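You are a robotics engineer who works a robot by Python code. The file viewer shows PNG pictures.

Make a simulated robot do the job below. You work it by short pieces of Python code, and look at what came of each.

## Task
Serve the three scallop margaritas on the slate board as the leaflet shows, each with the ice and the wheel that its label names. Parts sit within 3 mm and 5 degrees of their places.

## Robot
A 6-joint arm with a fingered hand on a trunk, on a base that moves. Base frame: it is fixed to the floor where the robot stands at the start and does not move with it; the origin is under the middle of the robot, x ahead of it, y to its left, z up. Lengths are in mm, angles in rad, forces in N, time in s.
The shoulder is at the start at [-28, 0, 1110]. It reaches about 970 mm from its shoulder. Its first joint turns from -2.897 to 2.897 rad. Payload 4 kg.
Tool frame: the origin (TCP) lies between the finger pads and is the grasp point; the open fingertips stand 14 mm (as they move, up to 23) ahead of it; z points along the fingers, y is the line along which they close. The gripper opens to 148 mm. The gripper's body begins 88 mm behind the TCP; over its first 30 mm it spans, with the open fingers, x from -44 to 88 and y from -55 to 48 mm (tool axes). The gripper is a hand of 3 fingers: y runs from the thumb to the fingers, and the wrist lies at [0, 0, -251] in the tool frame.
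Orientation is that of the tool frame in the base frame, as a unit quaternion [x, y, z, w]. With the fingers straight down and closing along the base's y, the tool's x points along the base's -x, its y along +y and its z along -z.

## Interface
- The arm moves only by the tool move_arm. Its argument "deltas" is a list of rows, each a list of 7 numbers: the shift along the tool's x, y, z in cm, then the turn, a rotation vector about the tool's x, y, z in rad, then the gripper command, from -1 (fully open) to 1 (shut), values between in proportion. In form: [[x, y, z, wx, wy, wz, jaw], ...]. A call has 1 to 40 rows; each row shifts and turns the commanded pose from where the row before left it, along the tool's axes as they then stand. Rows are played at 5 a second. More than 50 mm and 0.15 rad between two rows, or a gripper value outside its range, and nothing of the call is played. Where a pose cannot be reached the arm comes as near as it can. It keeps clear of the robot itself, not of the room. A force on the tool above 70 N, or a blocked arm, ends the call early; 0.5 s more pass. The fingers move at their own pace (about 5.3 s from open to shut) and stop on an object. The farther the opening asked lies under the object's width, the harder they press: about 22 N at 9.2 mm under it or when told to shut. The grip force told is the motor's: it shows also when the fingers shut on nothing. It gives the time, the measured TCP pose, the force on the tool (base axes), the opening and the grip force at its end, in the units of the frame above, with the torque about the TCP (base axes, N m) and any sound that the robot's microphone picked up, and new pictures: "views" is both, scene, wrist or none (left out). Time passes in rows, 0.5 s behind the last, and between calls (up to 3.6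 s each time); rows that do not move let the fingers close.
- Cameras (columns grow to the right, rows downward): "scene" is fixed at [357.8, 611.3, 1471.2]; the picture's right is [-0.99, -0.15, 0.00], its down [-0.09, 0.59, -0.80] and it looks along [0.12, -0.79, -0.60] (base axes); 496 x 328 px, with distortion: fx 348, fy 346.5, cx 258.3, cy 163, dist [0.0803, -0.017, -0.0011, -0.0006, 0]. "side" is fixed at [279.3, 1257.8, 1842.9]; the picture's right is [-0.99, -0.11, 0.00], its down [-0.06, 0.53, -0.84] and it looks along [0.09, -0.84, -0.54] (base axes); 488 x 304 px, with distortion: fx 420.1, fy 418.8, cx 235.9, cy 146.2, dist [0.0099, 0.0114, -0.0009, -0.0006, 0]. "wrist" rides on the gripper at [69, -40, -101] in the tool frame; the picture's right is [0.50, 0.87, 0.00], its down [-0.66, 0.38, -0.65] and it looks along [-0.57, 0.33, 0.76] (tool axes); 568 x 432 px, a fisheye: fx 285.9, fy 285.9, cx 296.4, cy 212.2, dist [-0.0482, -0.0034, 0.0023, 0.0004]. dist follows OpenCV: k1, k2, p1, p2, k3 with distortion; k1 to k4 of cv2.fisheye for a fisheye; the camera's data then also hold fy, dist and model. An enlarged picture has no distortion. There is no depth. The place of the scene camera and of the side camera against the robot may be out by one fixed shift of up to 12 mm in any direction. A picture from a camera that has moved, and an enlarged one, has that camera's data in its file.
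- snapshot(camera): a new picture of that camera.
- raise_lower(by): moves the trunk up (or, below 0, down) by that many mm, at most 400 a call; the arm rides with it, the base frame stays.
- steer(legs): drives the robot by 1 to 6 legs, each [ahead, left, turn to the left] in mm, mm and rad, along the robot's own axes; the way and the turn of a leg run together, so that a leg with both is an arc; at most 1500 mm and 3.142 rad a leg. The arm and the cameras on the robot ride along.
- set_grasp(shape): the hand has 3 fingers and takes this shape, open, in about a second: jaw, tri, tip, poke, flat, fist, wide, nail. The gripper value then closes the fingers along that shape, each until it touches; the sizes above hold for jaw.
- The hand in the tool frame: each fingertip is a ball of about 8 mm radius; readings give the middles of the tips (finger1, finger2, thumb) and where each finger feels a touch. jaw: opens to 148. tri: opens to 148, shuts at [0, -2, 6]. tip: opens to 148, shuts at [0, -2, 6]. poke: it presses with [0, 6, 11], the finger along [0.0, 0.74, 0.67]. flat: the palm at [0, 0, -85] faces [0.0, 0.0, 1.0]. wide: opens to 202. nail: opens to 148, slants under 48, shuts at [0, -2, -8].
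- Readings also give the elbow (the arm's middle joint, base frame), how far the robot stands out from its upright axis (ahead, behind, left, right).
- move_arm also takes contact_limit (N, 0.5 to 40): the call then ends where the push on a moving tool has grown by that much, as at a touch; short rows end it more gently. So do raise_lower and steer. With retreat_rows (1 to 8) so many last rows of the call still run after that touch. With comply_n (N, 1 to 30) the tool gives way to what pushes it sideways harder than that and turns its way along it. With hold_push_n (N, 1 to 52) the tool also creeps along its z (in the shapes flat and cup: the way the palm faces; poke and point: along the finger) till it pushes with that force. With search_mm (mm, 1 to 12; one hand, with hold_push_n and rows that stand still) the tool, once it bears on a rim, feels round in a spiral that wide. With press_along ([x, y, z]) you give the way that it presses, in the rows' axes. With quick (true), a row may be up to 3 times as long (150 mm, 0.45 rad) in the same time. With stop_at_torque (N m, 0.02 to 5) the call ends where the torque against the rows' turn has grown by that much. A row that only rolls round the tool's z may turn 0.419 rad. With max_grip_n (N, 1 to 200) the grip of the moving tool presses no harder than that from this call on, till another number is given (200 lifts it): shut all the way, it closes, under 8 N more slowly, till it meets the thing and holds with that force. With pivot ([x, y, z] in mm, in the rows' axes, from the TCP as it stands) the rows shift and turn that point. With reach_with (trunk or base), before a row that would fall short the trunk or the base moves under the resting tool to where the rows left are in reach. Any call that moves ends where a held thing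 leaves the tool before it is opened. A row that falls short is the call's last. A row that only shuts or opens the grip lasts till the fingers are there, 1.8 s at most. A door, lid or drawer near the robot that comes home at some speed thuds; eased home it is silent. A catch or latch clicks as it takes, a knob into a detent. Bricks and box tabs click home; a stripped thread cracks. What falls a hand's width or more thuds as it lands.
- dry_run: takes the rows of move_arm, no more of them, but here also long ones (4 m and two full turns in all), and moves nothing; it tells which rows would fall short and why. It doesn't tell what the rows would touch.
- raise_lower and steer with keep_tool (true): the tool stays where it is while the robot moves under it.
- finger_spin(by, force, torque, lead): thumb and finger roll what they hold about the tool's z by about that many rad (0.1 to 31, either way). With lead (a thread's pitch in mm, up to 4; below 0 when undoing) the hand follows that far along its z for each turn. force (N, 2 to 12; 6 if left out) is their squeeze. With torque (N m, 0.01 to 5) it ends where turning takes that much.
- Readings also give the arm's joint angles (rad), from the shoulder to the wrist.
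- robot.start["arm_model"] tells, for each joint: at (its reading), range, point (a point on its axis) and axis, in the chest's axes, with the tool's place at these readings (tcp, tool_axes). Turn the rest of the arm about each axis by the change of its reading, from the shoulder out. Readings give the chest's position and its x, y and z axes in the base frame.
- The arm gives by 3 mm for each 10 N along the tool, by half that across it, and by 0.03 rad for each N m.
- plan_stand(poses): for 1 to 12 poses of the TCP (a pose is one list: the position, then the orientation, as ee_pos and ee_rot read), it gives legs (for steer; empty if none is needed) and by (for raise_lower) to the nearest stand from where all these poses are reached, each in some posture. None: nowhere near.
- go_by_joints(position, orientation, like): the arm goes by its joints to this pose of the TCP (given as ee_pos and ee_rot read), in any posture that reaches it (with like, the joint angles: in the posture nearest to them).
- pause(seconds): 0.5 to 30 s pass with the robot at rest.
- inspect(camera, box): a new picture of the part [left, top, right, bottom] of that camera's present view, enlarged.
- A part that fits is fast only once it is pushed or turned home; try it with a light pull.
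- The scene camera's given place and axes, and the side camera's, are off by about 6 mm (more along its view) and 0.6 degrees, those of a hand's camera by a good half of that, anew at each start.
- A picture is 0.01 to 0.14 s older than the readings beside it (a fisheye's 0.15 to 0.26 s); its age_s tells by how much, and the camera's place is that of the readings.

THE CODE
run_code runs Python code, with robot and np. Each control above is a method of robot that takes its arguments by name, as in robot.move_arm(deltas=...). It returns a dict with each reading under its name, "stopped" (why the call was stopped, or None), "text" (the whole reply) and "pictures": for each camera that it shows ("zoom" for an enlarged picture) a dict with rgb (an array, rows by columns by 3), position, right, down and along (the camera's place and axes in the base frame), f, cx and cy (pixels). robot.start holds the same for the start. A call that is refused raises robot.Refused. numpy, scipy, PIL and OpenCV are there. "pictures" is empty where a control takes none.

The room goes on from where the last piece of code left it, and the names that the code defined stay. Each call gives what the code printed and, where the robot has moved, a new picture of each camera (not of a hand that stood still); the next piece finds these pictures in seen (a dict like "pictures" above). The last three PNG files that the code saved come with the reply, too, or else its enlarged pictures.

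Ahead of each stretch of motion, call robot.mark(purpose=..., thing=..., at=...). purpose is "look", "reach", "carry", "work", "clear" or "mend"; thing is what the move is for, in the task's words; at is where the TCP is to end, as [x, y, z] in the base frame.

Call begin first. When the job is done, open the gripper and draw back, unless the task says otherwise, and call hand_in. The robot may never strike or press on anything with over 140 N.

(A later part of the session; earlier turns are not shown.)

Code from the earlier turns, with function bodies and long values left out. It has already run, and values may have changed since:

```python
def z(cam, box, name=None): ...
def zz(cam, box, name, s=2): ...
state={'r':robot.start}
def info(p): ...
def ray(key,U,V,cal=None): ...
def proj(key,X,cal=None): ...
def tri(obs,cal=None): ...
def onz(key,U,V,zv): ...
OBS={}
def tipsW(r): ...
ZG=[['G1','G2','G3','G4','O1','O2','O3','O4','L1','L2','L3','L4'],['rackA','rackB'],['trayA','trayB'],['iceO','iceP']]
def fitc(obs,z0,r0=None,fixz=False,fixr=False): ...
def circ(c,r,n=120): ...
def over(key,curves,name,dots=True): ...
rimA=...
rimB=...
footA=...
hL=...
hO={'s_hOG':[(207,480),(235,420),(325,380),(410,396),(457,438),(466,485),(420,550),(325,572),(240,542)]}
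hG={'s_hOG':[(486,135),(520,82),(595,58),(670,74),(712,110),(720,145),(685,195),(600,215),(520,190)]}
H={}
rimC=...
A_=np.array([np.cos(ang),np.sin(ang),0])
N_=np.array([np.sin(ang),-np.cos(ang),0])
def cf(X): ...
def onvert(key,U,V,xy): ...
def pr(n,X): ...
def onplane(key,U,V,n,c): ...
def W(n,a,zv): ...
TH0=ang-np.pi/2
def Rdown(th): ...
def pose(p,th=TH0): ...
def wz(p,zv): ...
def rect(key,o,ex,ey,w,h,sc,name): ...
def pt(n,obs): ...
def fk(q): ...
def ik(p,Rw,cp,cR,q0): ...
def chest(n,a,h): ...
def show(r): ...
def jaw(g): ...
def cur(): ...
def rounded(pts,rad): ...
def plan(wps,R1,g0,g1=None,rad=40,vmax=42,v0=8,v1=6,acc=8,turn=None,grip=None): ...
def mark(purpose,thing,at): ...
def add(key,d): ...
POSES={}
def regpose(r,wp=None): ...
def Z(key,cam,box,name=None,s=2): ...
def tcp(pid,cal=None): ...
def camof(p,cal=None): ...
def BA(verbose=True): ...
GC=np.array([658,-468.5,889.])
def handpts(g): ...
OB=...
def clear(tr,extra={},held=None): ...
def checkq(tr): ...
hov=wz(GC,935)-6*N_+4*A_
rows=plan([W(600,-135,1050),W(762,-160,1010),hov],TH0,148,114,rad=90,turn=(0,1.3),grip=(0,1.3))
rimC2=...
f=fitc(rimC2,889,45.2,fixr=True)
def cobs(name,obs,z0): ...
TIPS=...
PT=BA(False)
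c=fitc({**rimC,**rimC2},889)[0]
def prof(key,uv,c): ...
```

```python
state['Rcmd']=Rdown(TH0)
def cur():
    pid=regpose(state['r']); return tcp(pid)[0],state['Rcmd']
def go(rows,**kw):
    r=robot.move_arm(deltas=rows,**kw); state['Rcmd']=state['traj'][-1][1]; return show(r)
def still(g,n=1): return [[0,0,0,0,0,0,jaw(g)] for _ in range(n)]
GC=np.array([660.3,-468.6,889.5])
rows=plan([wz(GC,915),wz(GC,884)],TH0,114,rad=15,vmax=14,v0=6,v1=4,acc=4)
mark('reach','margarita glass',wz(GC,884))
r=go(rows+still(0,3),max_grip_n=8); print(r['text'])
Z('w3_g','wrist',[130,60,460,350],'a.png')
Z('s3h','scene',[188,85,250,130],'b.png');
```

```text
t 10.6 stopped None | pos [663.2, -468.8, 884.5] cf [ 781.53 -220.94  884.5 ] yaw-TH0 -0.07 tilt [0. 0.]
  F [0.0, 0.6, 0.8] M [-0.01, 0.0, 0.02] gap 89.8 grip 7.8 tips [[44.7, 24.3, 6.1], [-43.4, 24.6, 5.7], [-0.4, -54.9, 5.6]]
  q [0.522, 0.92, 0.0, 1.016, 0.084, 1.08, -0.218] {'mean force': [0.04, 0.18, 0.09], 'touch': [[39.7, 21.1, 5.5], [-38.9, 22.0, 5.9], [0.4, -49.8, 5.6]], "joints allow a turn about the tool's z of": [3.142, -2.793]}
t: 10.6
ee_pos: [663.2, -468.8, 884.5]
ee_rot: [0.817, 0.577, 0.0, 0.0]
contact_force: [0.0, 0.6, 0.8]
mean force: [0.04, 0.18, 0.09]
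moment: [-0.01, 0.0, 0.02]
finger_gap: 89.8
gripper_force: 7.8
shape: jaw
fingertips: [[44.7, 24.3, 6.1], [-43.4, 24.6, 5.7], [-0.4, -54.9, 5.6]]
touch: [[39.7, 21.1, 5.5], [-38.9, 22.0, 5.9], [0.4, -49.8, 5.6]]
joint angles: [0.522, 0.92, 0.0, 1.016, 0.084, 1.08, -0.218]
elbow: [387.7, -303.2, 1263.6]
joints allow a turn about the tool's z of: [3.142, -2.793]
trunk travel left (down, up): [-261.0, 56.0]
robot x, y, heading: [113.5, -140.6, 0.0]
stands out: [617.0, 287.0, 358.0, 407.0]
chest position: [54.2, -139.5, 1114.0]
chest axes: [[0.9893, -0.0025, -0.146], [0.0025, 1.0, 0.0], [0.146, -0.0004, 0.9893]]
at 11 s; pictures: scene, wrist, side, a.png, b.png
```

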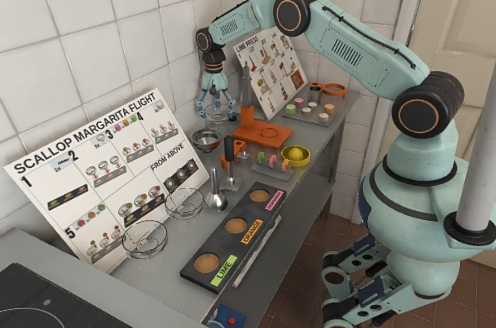

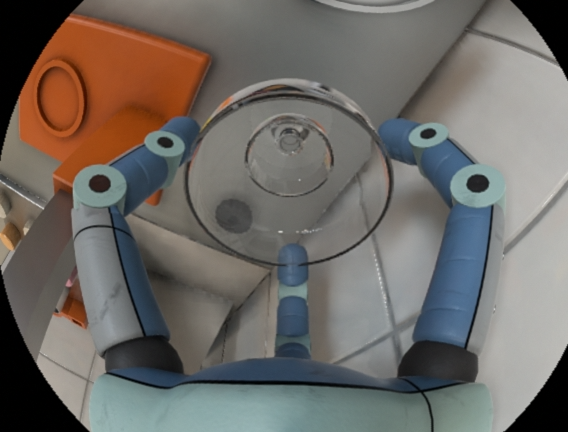

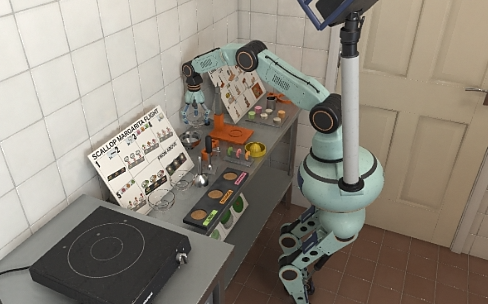

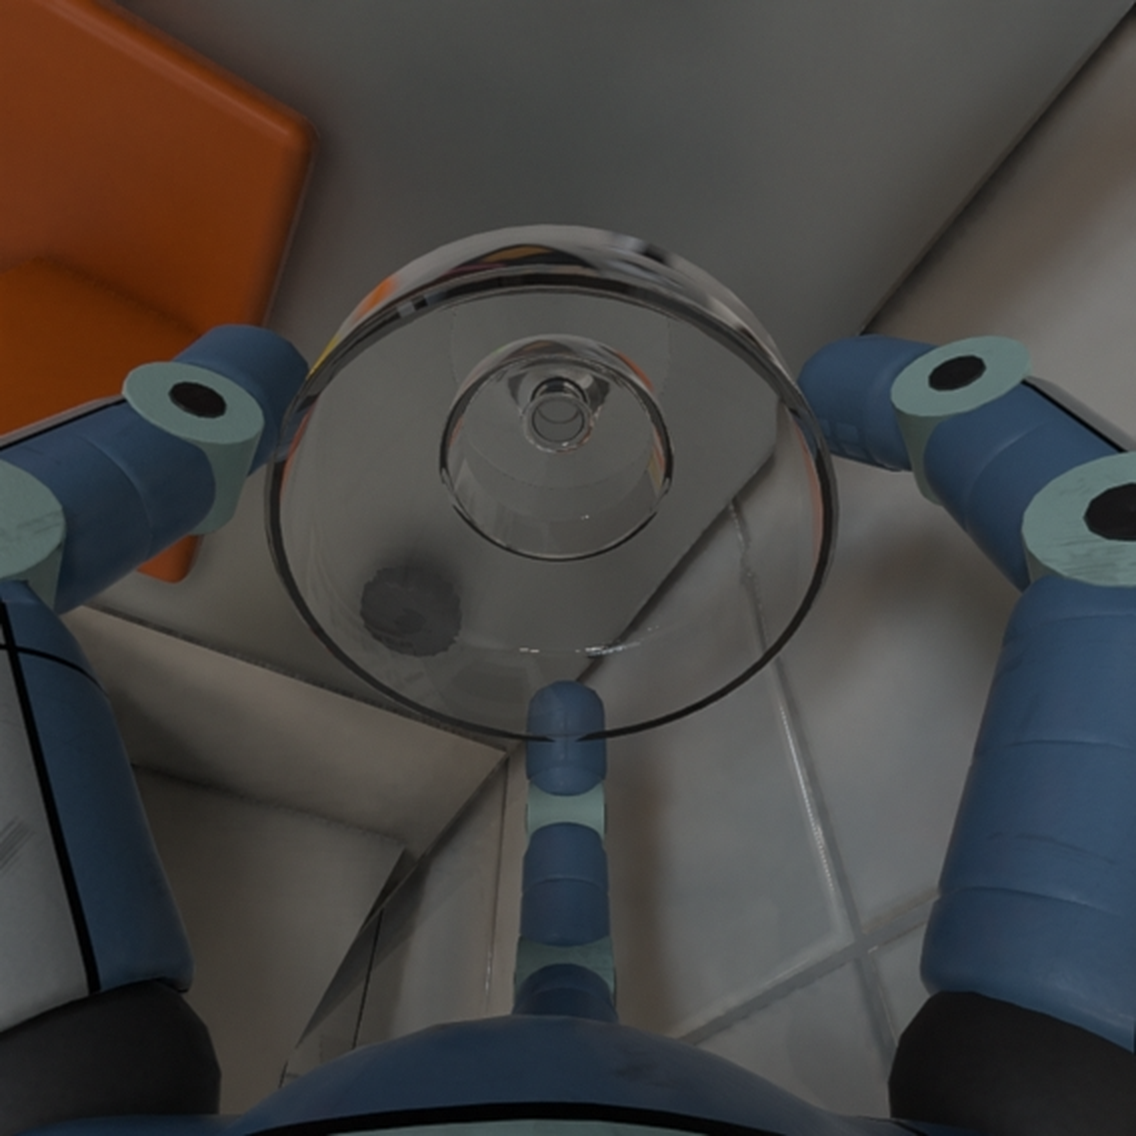

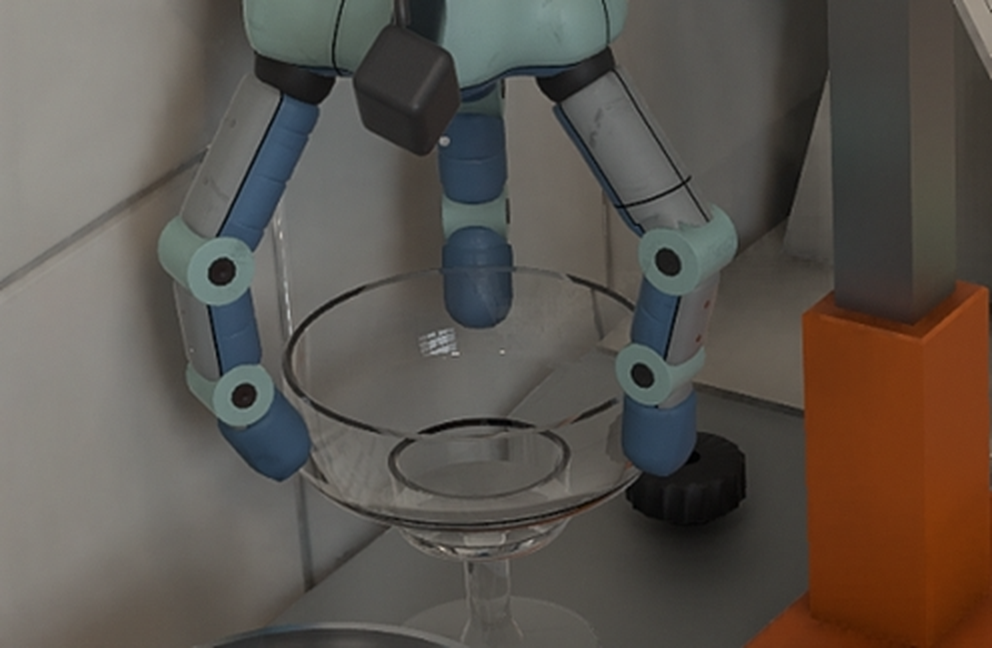

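```python
rim3={'w3_g':[(274,510),(284,438),(340,350),(418,304),(550,281),(690,307),(780,375),(831,500),(800,625),(720,697),(640,727),(530,737),(420,712),(320,630)]}
f=fitc(rim3,889,45.15,fixr=True); t,Rt=tcp(10.6); off=Rt.T@(f[0][:3]-t); print(f,'in tool',off)
rim3s={'s3h':[(288,360),(330,300),(366,285),(470,269),(570,277),(600,405),(560,421),(450,437),(370,428),(315,401)]}
fs=fitc(rim3s,889.5,fixz=True); print(fs)
POSES[10.6]['d'][:3]=np.array([660.6,-468.6,884])-POSES[10.6]['p']
for n,h in zip('LOG',[hL,hO,hG]):
    f=fitc(h,820.3,fixz=True); H[n]=f[0][:3]; print(n,f,cf(H[n]))
def glasspts(zrim=-5.5):
    L=[]
    for a in np.linspace(0,2*np.pi,16,endpoint=False):
        for r_,dz in [(46,0),(46,24),(24,42),(28,88)]: L.append([r_*np.cos(a),r_*np.sin(a)-3,zrim+dz,1])
    return np.array(L)
OB.update({'wG':(535,-95,20,862),'wP':(494,-95,20,862),'wO':(453,-95,20,862)})
hov=wz(H['G'],910)-Rdown(TH0).apply([0.5,-3,0])
rows=plan([W(774,-215,960),W(745,-140,980),W(560,-110,985),wz(hov,975),hov],TH0,0,rad=[0,40,50,90,55,0],vmax=36,v0=5,acc=5,v1=5)
c=clear([(p,R_,90) for p,R_,g in state['traj']],held=glasspts()); print(len(rows),c); checkq(state['traj'])
assert min(c.values())>5
mark('carry','margarita glass',wz(hov,896))
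r=go(rows); print(hov)
Z('w4_g','wrist',[170,20,420,270],'a.png')
Z('s4','scene',[232,150,292,210],'b.png');
Z('d4','side',[212,150,250,188],'c.png');
```

```text
(array([ 660.92, -466.6 ,  889.76,   45.15]), 0.36) in tool [ 1.31 -2.89 -5.26]
(array([ 659.45, -468.36,  889.5 ,   45.12]), 0.54)
L (array([540.35, 129.84, 820.3 ,  28.99]), 0.17) [466.17 302.52 820.3 ]
O (array([498.23,   8.32, 820.3 ,  28.93]), 0.34) [466.97 173.91 820.3 ]
G (array([ 456.16, -112.81,  820.3 ,   28.77]), 0.28) [467.68  45.68 820.3 ]
21 {'wall': 8.5, 'lever': 9.9, 'colbase': 31.1, 'funnel': 31.9, 'wG': 35.7}
qmin [-0.07  0.1   0.    1.03 -0.02  0.51 -0.22] qmax [0.52 0.9  0.   2.25 0.08 1.17 0.43] maxstep [0.09 0.09 0.   0.16 0.02 0.07 0.1 ]
t 15.2 stopped None | pos [460.8, -113.6, 909.0] cf [472.31  46.49 909.  ] yaw-TH0 -0.32 tilt [0.03 0.16]
  F [0.1, 0.2, -0.7] M [-0.01, 0.0, 0.0] gap 89.8 grip 7.6 tips [[44.7, 24.3, 6.1], [-43.4, 24.6, 5.7], [-0.4, -54.9, 5.6]]
  q [-0.072, 0.237, 0.0, 2.248, -0.019, 0.51, 0.428] {'touch': [[39.9, 22.5, 5.8], [-38.6, 22.3, 6.3], [-0.3, -50.0, 6.1]], "joints allow a turn about the tool's z of": [2.443, -3.316]}
[ 458.82 -114.28  910.  ]
at 15 s; pictures: scene, wrist, side, a.png, b.png, c.png
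```

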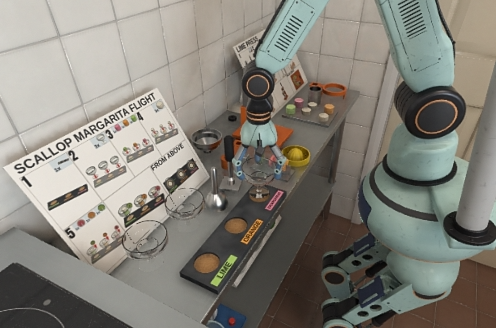

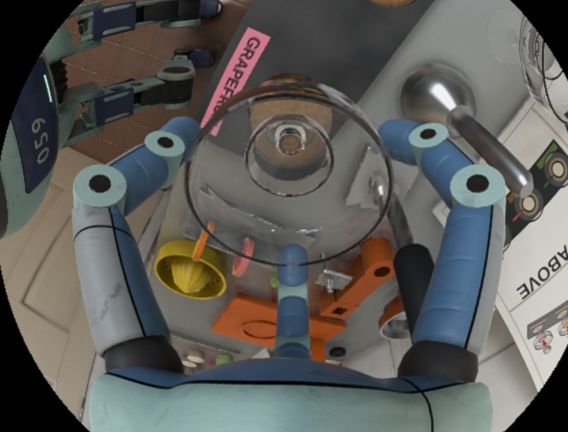

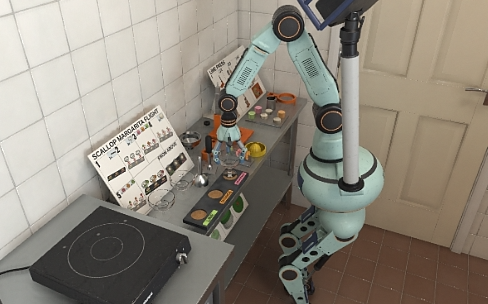

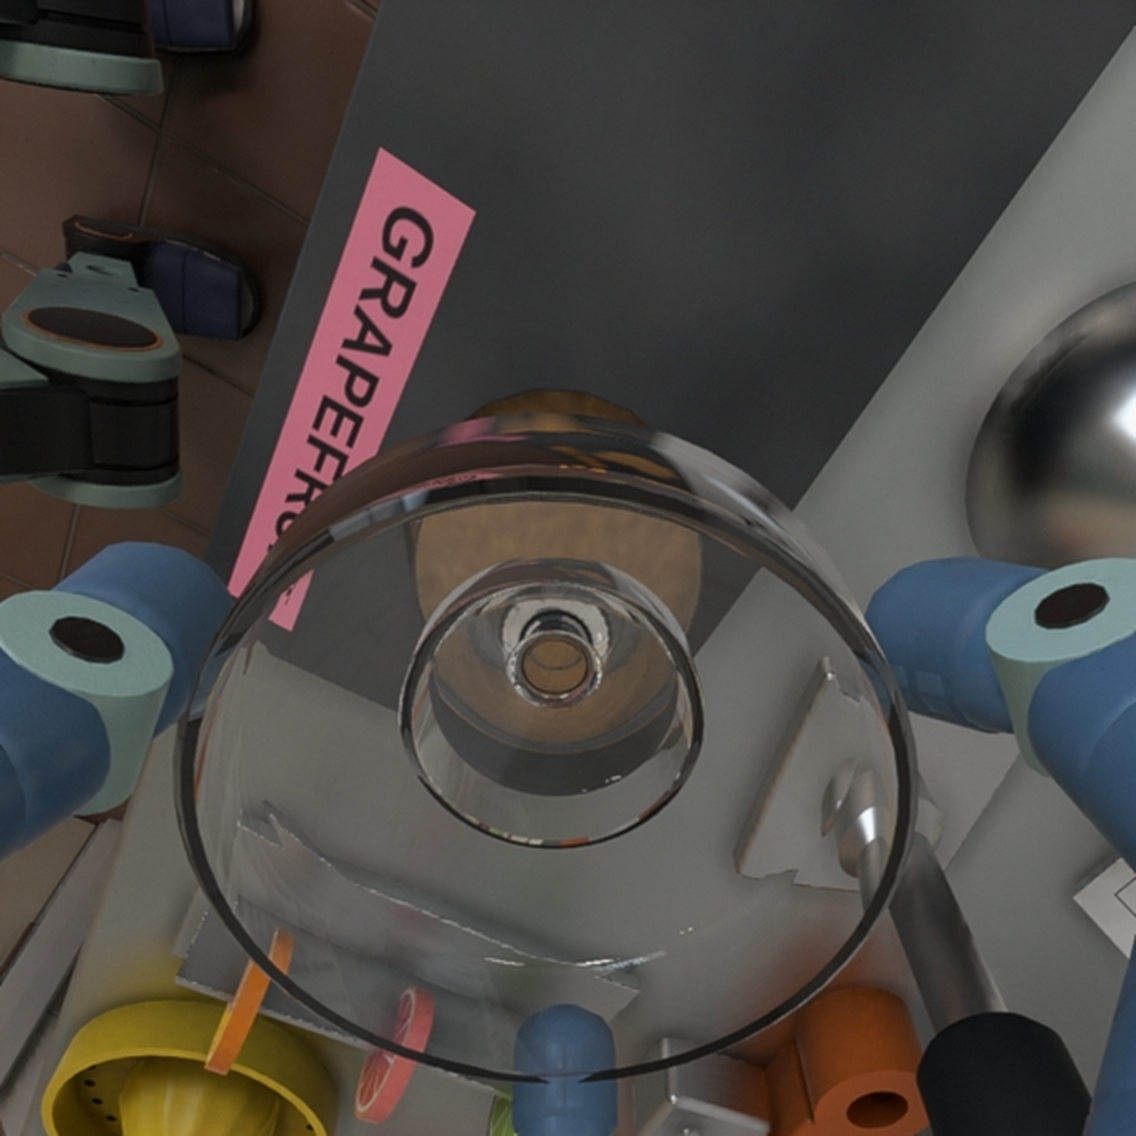

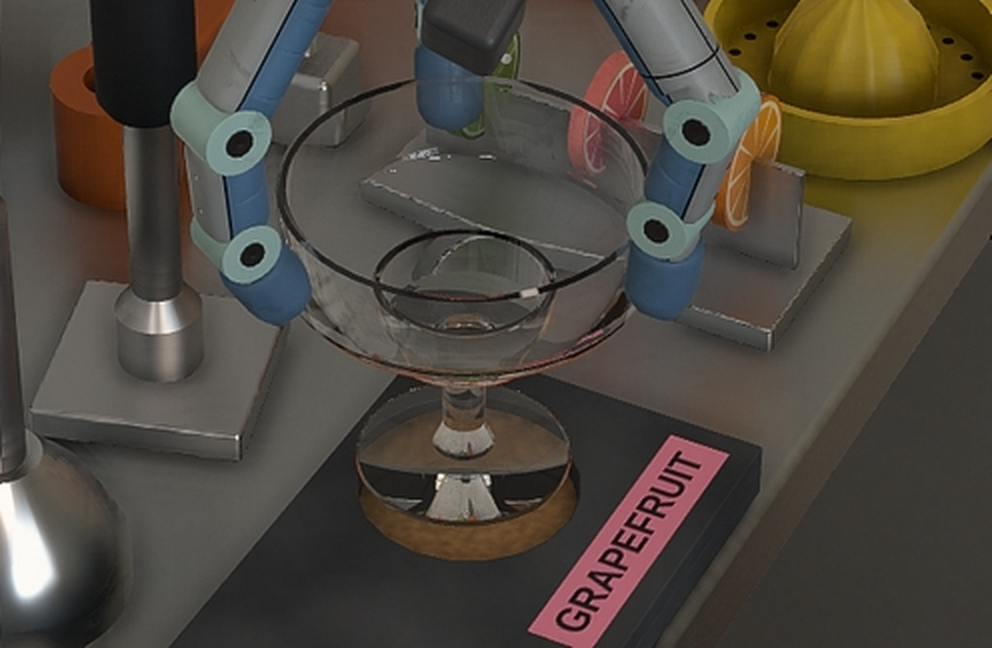

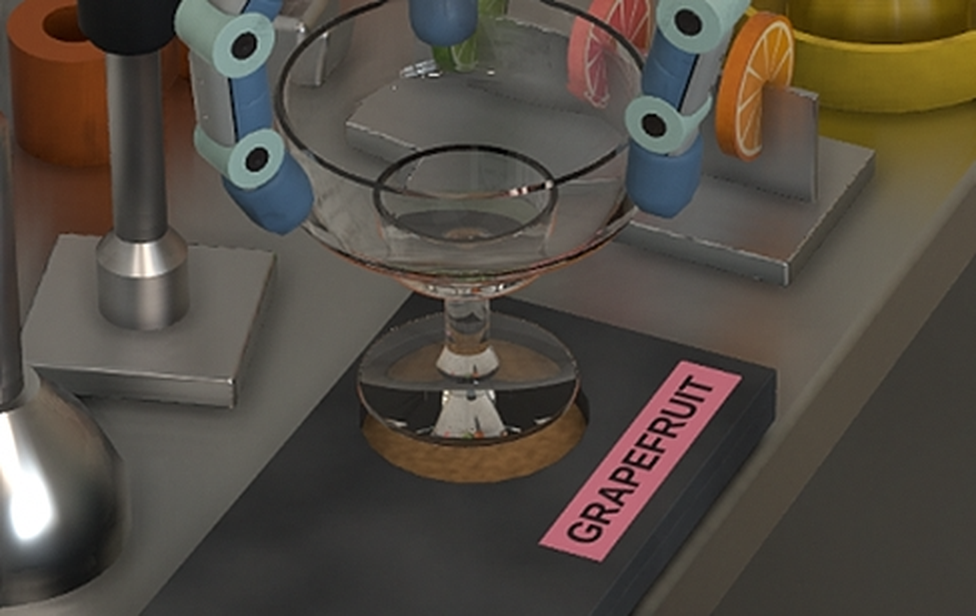

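```python
add('w4_g',{'G3':(380,147),'G4':(476,211)})
rim4={'w4_g':[(186,770),(200,690),(260,590),(345,530),(555,484),(700,515),(800,575),(880,670),(908,780),(885,890),(800,1000),(680,1063),(580,1079),(500,1076),(380,1042),(270,965),(205,870)],
 's4':[(283,195),(310,125),(400,84),(520,85),(600,120),(645,180),(610,258),(528,294),(450,299),(370,283),(305,243)]}
cobs('g4',rim4,915)
TIPS+=[('s4',0,(276,288)),('s4',1,(449,97)),('s4',2,(661,286))]
Z('s4f','scene',[246,184,274,206],'a.png')
Z('w4_b','wrist',[140,200,420,375],'b.png')
Z('w4_t','wrist',[200,0,440,110],'c.png');
```

```text
at 15 s; pictures: a.png, b.png, c.png
```

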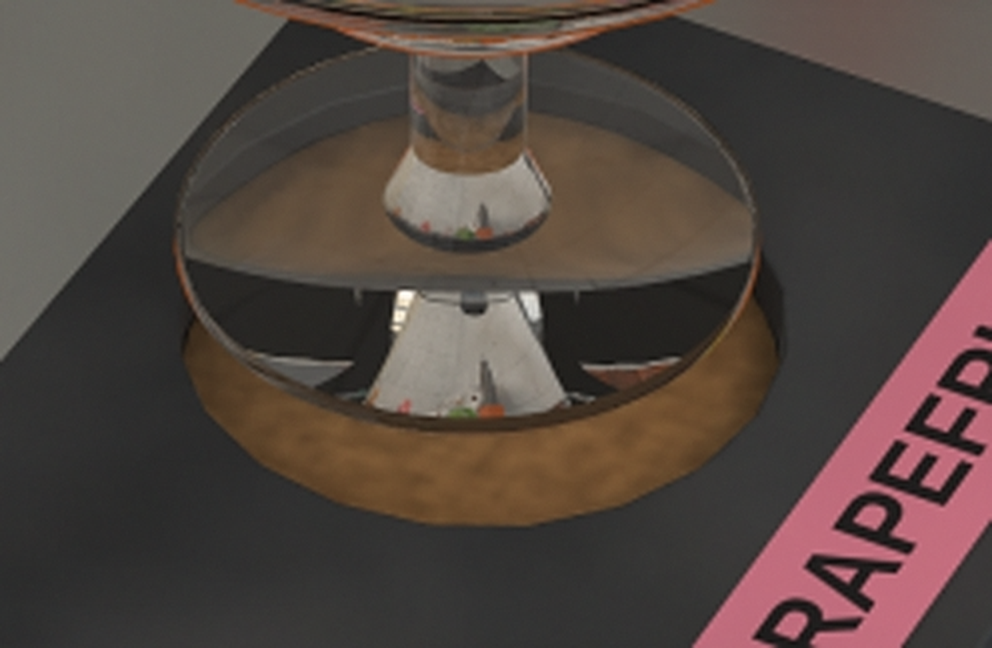

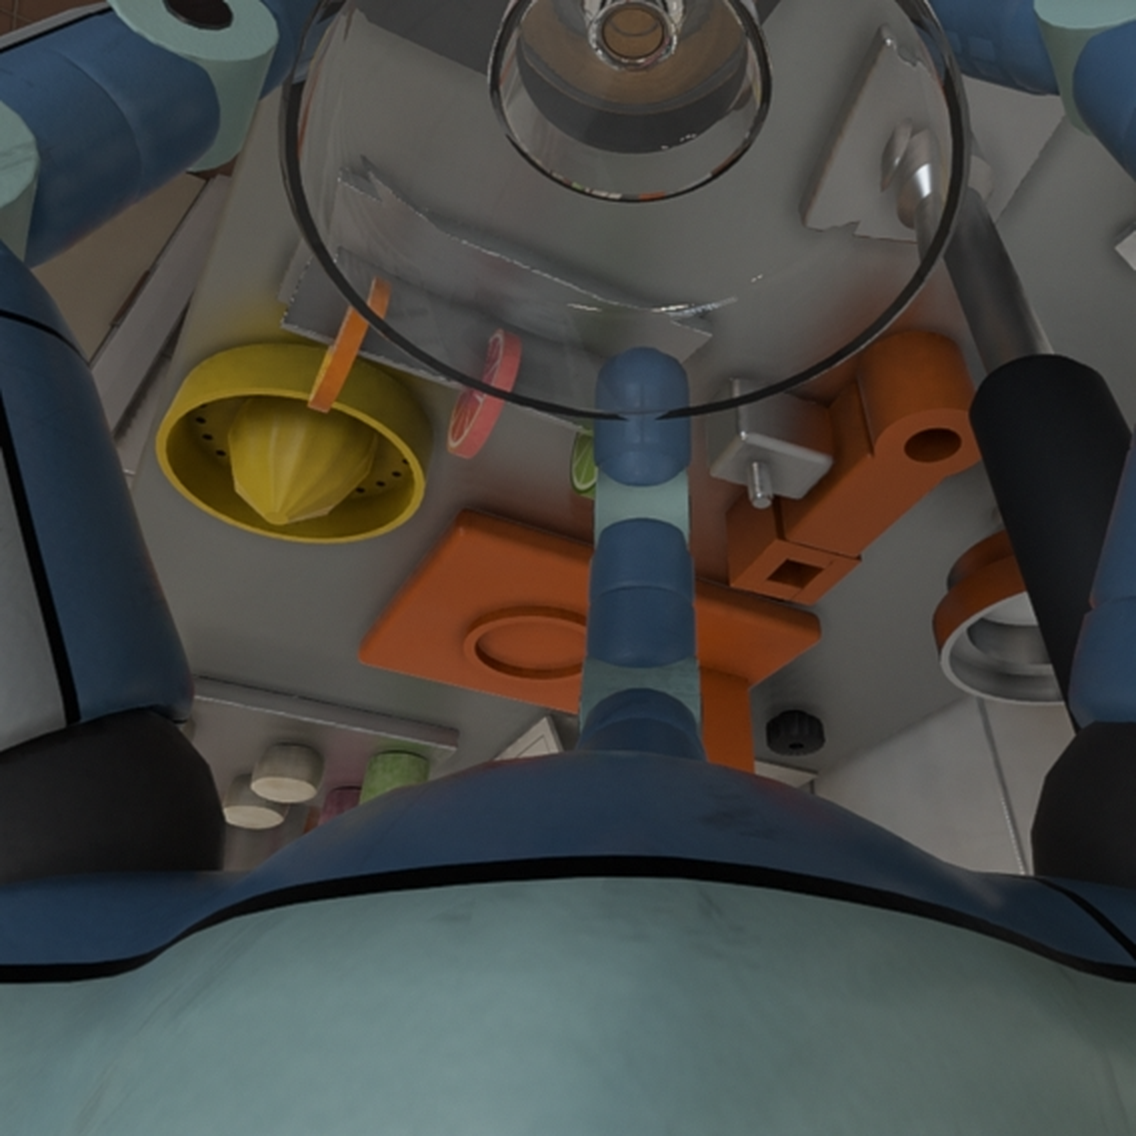

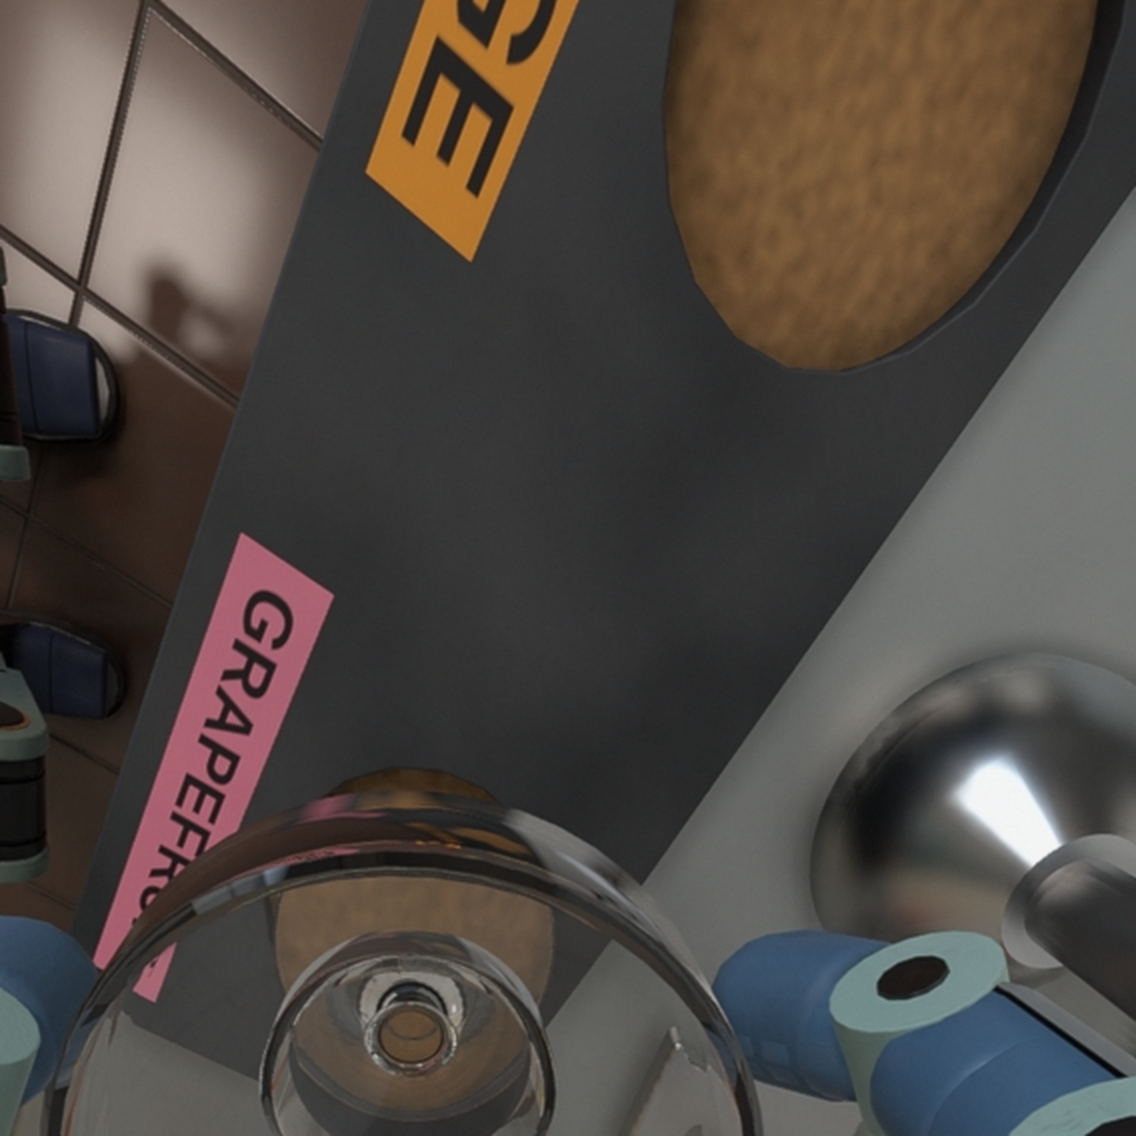

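```python
add('w4_t',{'O2':(366,173),'O1':(471,262)})
add('w4_b',{'pin':(761,502),'reamer':(277,518),'nut':(796,745),'sc2':(254,815),'sc3':(284,788),'trayC':(457,749),'rackB':(282,326)})
PT=BA(False)
for n in ['g4','G3','G4','O1','O2','pin','reamer','nut','sc2']: print(n,PT[n],tri(OBS[n])[1])
zb=PT['G3'][2]-0.2
hG['s4f']=[(181,345),(204,408),(255,462),(335,503),(430,524),(530,524),(625,501),(705,460),(762,403),(785,335)]
hG['w4_g']=[(490,403),(520,393),(560,389),(600,397),(630,412)]
hO['w4_t']=[(662,105),(670,200),(695,280),(735,338),(785,368),(845,372),(908,350),(972,302),(1032,230),(1083,140),(1122,40)]
for n,h in zip('LOG',[hL,hO,hG]):
    f=fitc(h,zb,fixz=True); H[n]=f[0][:3]; print(n,f,cf(H[n]))
f=fitc(rim4,915); print('rim',f); t,Rt=tcp(15.2); print(t,Rt.T@(f[0][:3]-t),np.degrees(Rt[:2,2]))
zf=f[0][2]-88.5
foot4={'s4f':[(178,222),(205,155),(270,92),(350,55),(580,55),(660,92),(725,152),(757,222),(735,305),(660,382),(565,412),(470,421),(370,407),(250,358),(192,285)]}
for dz in (1,2,3): print(zf+dz,fitc(foot4,zf+dz,fixz=True))
print(fitc(footA,802),fitc(rimA,889))
```

```text
scene [1.31 9.91 2.07] [0.71 0.4  0.11] 
side [-6.24  5.5   6.9 ] [0.05 0.07 0.32] 
wrist [1.21 2.73 1.64] [ 0.22  0.22 -0.36] 
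0.0 [ 4.96 -0.12 -1.45] [-0.05 -0.01 -0.02] [ 0.04  1.15 -0.62]
1.7 [0.64 2.93 0.43] [ 0.01  0.14 -0.08] [-0.17 -0.62  0.76]
7.2 [-0.78 -0.   -0.07] [-0.1   0.04  0.08] [ 0.89 -0.75  0.04]
15.2 [-0.1  -2.22  0.37] [-0.28 -0.07  0.13] [-0.    0.27 -0.11]
tip [ 8.73 -0.16] cost 275.8465468289998
g4 [ 458.63 -114.23  914.44] [0.41 0.41]
G3 [419.   -53.49 820.3 ] [0.74 0.38 0.07 0.63]
G4 [434.76 -58.65 820.33] [0.44 0.44 0.11 0.45 0.36]
O1 [449.37 -17.39 820.36] [0.18 0.23 0.6  0.22]
O2 [433.78 -12.11 820.4 ] [0.42 0.37 0.3  0.51]
pin [ 531.79 -287.55  842.32] [0.88 0.4  1.26]
reamer [ 370.45 -330.89  840.32] [0.78 0.36 0.44 1.34]
nut [ 626.   -551.45  816.69] [0.18 0.77 0.86]
sc2 [ 346.48 -627.83  831.55] [2.65 8.46 7.93]
L (array([541.55, 131.68, 820.1 ,  29.01]), 0.17) [466.69 304.65 820.1 ]
O (array([498.74,   9.98, 820.1 ,  28.91]), 0.41) [466.89 175.65 820.1 ]
G (array([ 456.9 , -110.88,  820.1 ,   28.88]), 0.25) [467.73  47.75 820.1 ]
rim (array([ 458.72, -114.  ,  914.71,   45.06]), 0.53)
[ 460.7  -115.82  909.37] [ 1.04 -2.47 -5.35] [ 0.1  -0.12]
827.208366401584 (array([ 458.86, -115.99,  827.21,   27.58]), 0.3)
828.208366401584 (array([ 458.7 , -114.83,  828.21,   27.53]), 0.3)
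829.208366401584 (array([ 458.54, -113.68,  829.21,   27.49]), 0.29)
(array([671.62, 134.8 , 802.86,  28.18]), 0.83) (array([671.57, 135.36, 889.51,  45.35]), 0.51)
at 15 s; pictures: none, as the robot has not moved
```

```python
def rm(n,k): OBS[n]=[o for o in OBS[n] if o[0]!=k]
rm('sc2','w4_b');rm('sc3','w4_b'); add('w4_b',{'sc1':(254,815),'sc2':(284,788)})
PT=BA(True)
zb=PT['G3'][2]-0.2
for n,h in zip('LOG',[hL,hO,hG]):
    f=fitc(h,zb,fixz=True); H[n]=f[0][:3]; print(n,f,cf(H[n]))
f=fitc(rim4,915); print('rim',f); t,Rt=tcp(15.2); print(t,Rt.T@(f[0][:3]-t),np.degrees(Rt[:2,2]))
print(fitc(footA,802),fitc(rimA,889))
for dz in (86,86.7,87.5): print(fitc(foot4,f[0][2]-dz,fixz=True))
```

```text
scene [1.9  9.93 2.04] [0.71 0.37 0.13] 
side [-5.36  5.53  6.9 ] [0.05 0.04 0.35] 
wrist [1.43 2.55 1.74] [ 0.19  0.16 -0.41] 
0.0 [ 4.89 -0.04 -1.69] [-0.02 -0.   -0.  ] [ 0.04  1.15 -0.62]
1.7 [0.46 3.2  0.39] [ 0.03  0.14 -0.08] [-0.17 -0.62  0.76]
7.2 [-0.77 -0.02 -0.05] [-0.1   0.04  0.08] [ 0.89 -0.75  0.04]
15.2 [ 0.01 -2.07  0.41] [-0.4   0.    0.19] [-0.    0.27 -0.11]
tip [ 8.8  -0.17] cost 102.05617438975352
G1 [ 407.21 -138.71  820.25] [0.5  0.23 0.74 0.29]
G2 [ 391.26 -133.41  820.33] [0.66 0.24 0.36 0.13]
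G3 [418.92 -53.59 820.23] [0.71 0.38 0.06 0.58]
G4 [434.7  -58.73 820.26] [0.45 0.43 0.11 0.4  0.33]
O1 [449.25 -17.51 820.29] [0.2  0.26 0.58 0.16]
O2 [433.68 -12.24 820.33] [0.41 0.34 0.28 0.46]
O3 [461.44  67.93 820.23] [0.08 0.17 0.23]
O4 [477.41  62.76 820.25] [0.23 0.05 0.23]
L1 [492.12 104.29 820.28] [0.21 0.59 0.62]
L2 [475.8  109.06 820.31] [0.24 0.15 0.38]
L3 [503.54 188.96 820.25] [0.24 0.33 0.13]
L4 [519.83 183.45 820.29] [0.37 0.38 0.58]
fin_end [ 380.5  -229.49  842.42] [0.16 0.09 0.12]
rackA [ 385.44 -201.04  808.23] [0.04 0.13 0.15]
rackB [ 366.37 -255.67  808.18] [2.89 2.01 1.22 5.41]
pin [ 531.82 -287.47  842.36] [0.81 0.33 1.12]
reamer [ 370.43 -330.84  840.29] [0.49 0.2  0.33 0.83]
trayA [ 261.67 -549.79  811.34] [0.13 0.13]
trayB [ 221.37 -674.76  811.35] [0.48 0.14 0.41]
iceO [ 259.08 -653.92  838.13] [0.09 0.26 0.21]
iceP [ 379.76 -692.88  838.15] [0.05 0.05]
sc1 [ 324.1  -678.76  831.2 ] [0.13 0.57 0.36 0.3 ]
wG [ 472.06 -263.49  842.11] [0.32 0.47 0.29]
wP [ 432.86 -250.25  841.93] [0.15 0.15]
wO [ 394.31 -235.02  841.91] [0.03 0.03]
rackC [ 486.59 -298.05  808.2 ] [0.02 0.02]
sc2 [ 346.65 -627.7   831.25] [0.32 0.27 0.43]
sc3 [ 279.97 -589.21  831.23] [0.2 0.2]
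iceG [ 407.64 -629.12  838.19] [0.16 0.16]
trayC [ 438.76 -605.95  811.4 ] [0.04 0.48 0.45]
nut [ 626.1  -551.34  816.92] [0.08 0.5  0.47]
colA [ 544.04 -458.77  904.81] [0.43 0.43]
gC [ 660.59 -467.57  889.36] [0.23 0.23 0.15]
gA [671.73 135.17 889.44] [0.15 0.15]
gB [624.44  12.22 889.42] [0.16 0.16]
g4 [ 458.68 -113.65  914.84] [0.26 0.26]
L (array([541.5 , 131.61, 820.03,  29.02]), 0.17) [466.67 304.58 820.03]
O (array([498.54,   9.89, 820.03,  28.88]), 0.49) [466.74 175.49 820.03]
G (array([ 456.88, -110.94,  820.03,   28.89]), 0.25) [467.73  47.69 820.03]
rim (array([ 458.74, -113.7 ,  914.87,   45.  ]), 0.5)
[ 460.81 -115.67  909.41] [ 1.14 -2.6  -5.47] [ 0.02 -0.24]
(array([671.59, 134.8 , 802.93,  28.19]), 0.83) (array([671.47, 135.36, 889.56,  45.36]), 0.52)
(array([ 458.56, -114.04,  828.87,   27.5 ]), 0.3)
(array([ 458.67, -114.85,  828.17,   27.53]), 0.3)
(array([ 458.8 , -115.77,  827.37,   27.57]), 0.3)
at 15 s; pictures: none, as the robot has not moved
```

```python
rm('rackB','w4_b')
t=tcp(15.2)[0]; d=np.array([-1.9,3.0,0])
rows=plan([t+d-[0,0,2.5],t+d-[0,0,15.5]],TH0,0,rad=1.5,vmax=3,v0=3,v1=1.2,acc=1)
mark('carry','margarita glass',t+d-[0,0,14])
r=go(rows,contact_limit=3); print(len(rows))
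Z('s5f','scene',[246,184,274,206],'a.png');
Z('w5_g','wrist',[170,20,420,270],'b.png');
```

```text
t 17.3 stopped stopped in row 7: the force on the tool changed by as much as was asked; the commanded pose now lies on the row's line, as far along as the tool got | pos [459.9, -111.1, 895.7] cf [470.63  48.54 895.7 ] yaw-TH0 -0.16 tilt [-0.07  0.09]
  F [-0.1, -0.2, 1.3] M [0.03, -0.01, -0.01] gap 89.7 grip 8.2 tips [[43.9, 25.2, 6.6], [-43.4, 24.6, 5.7], [-0.4, -54.9, 5.6]]
  q [-0.079, 0.269, 0.0, 2.255, -0.021, 0.471, 0.436] {'touch': [[40.0, 23.4, 5.6], [-39.2, 23.4, 5.9], [0.0, -49.3, 6.4]], "joints allow a turn about the tool's z of": [2.443, -3.491], 'stopped in row 7': "the force on the tool changed by as much as was asked; the commanded pose now lies on the row's line, as far along as the tool got"}
7
at 17 s; pictures: scene, wrist, side, a.png, b.png
```

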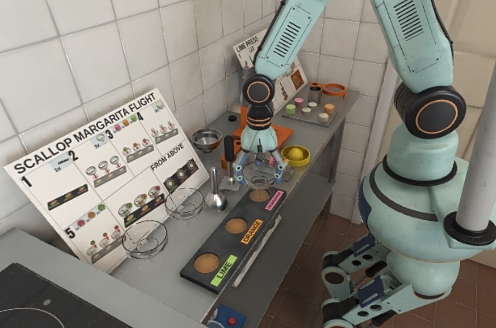

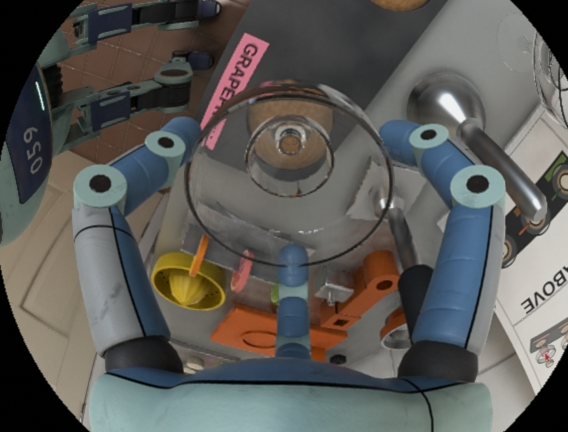

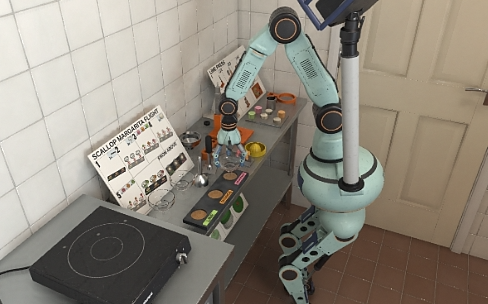

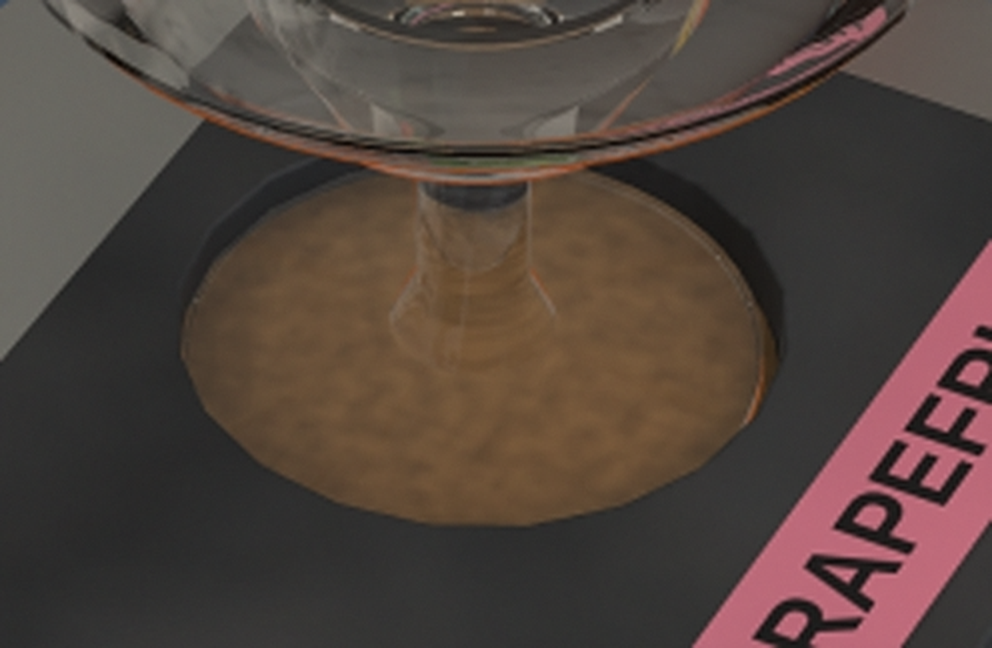

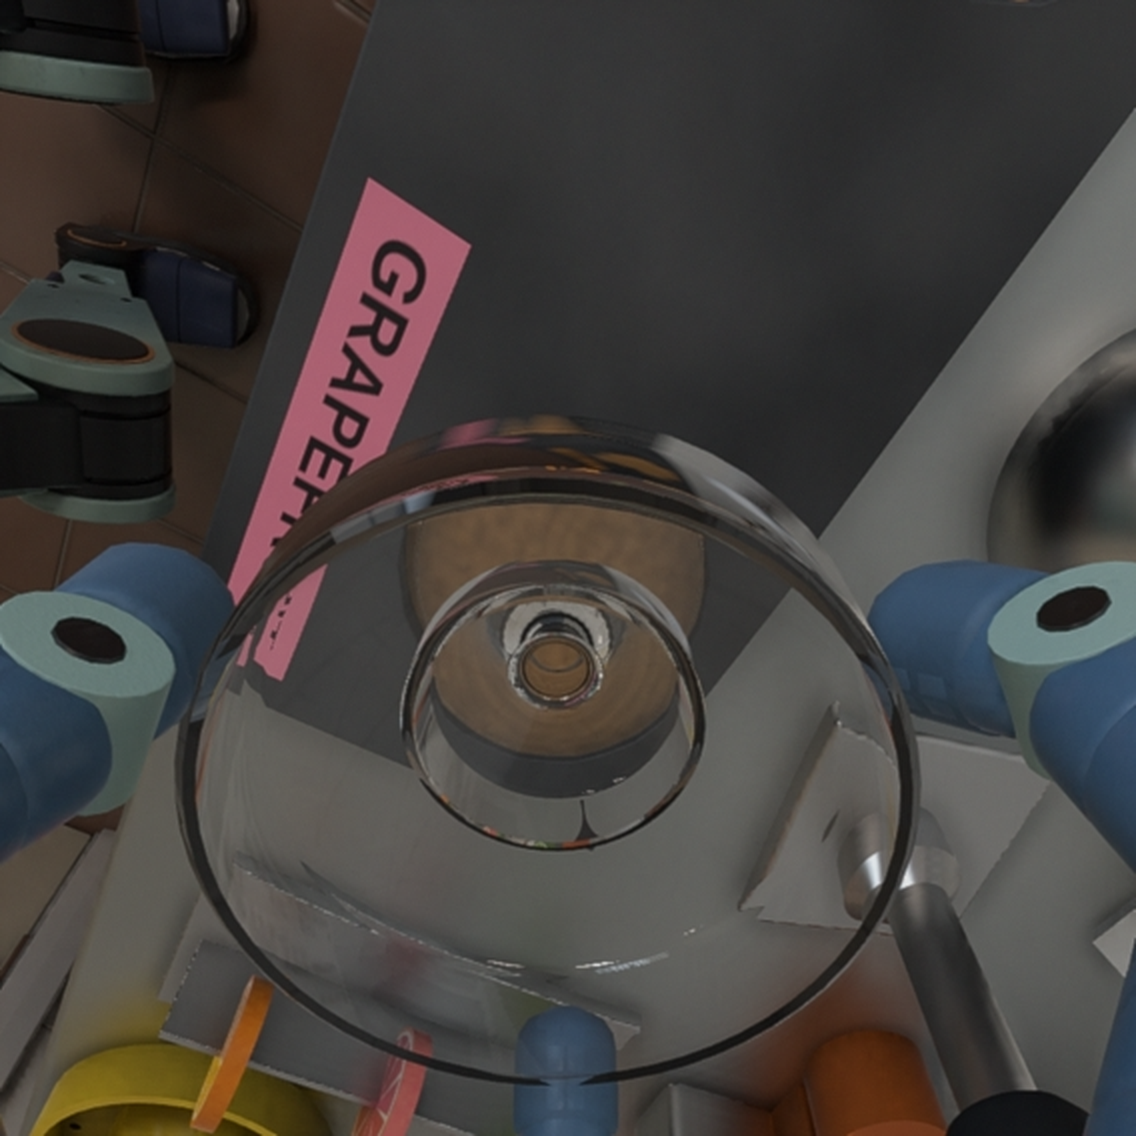

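```python
def setpos(p):
    pid=regpose(state['r']); POSES[pid]['d'][:3]=np.array(p)-POSES[pid]['p']
def go(rows,**kw):
    r=robot.move_arm(deltas=rows,**kw); state['Rcmd']=state['traj'][-1][1]; show(r)
    p=state['traj'][-1][0].copy()
    if r['stopped']: p[2]=r['ee_pos'][2]
    setpos(p); print('  reading - aim',np.array(r['ee_pos'])-p); return r
def hold(rows,**kw):
    p=cur()[0]; r=show(robot.move_arm(deltas=rows,**kw)); setpos(p); return r
setpos([459.1,-112.6,895.8])
GA=np.array([671.6,135.2,889.5]);GB=np.array([624.4,12.2,889.5])
def cyl(p,r_,top): c=cf(p); return (c[0],c[1],r_,top)
OB['glassG']=cyl(H['G'],46.3,901.5)
p0=cur()[0]; tgt=wz(GB,884)+N_*1.0
rows=plan([wz(p0,960),W(470,190,968),wz(tgt,955),tgt],TH0,112,rad=[0,35,60,40,0],vmax=34,v0=6,acc=6,v1=4)
c=clear(state['traj'],{'A':cyl(GA,46.3,890),'B':cyl(GB,46.3,890)}); print(len(rows),c)
assert min(c.values())>4
mark('clear','margarita glass',wz(p0,930))
hold(still(112,1))
mark('reach','second margarita glass',tgt)
r=go(rows)
Z('w6_g','wrist',[170,20,420,270],'a.png');
Z('s6','scene',[152,178,222,237],'b.png');
```

```text
15 {'glassG': 5.2, 'B': 5.4, 'A': 24.0, 'ram': 33.2, 'rambase': 43.9}
t 19.1 stopped None | pos [459.8, -111.0, 895.7] cf [470.5  48.6 895.7] yaw-TH0 -0.16 tilt [-0.07  0.09]
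  F [1.1, 0.2, -0.2] M [0.0, 0.04, 0.0] gap 111.7 grip 0.0 tips [[55.0, 31.3, 6.0], [-55.9, 31.2, 5.5], [-0.1, -64.0, 5.4]]
  q [-0.079, 0.269, 0.0, 2.257, -0.023, 0.471, 0.438] {'mean force': [-0.01, -0.13, 0.09], "joints allow a turn about the tool's z of": [2.443, -3.491]}
t 22.4 stopped None | pos [625.8, 13.0, 884.5] cf [585.68 220.84 884.5 ] yaw-TH0 -0.23 tilt [0. 0.]
  F [-0.3, 0.1, 0.0] M [-0.02, 0.01, -0.01] gap 111.7 grip 0.1 tips [[55.0, 31.3, 6.0], [-55.3, 32.2, 6.2], [-0.1, -64.0, 5.4]]
  q [-0.281, 0.639, 0.0, 1.567, -0.056, 0.794, 0.656] {"joints allow a turn about the tool's z of": [2.269, -3.665]}
  reading - aim [0.46 1.13 0.5 ]
at 22 s; pictures: scene, wrist, side, a.png, b.png
```

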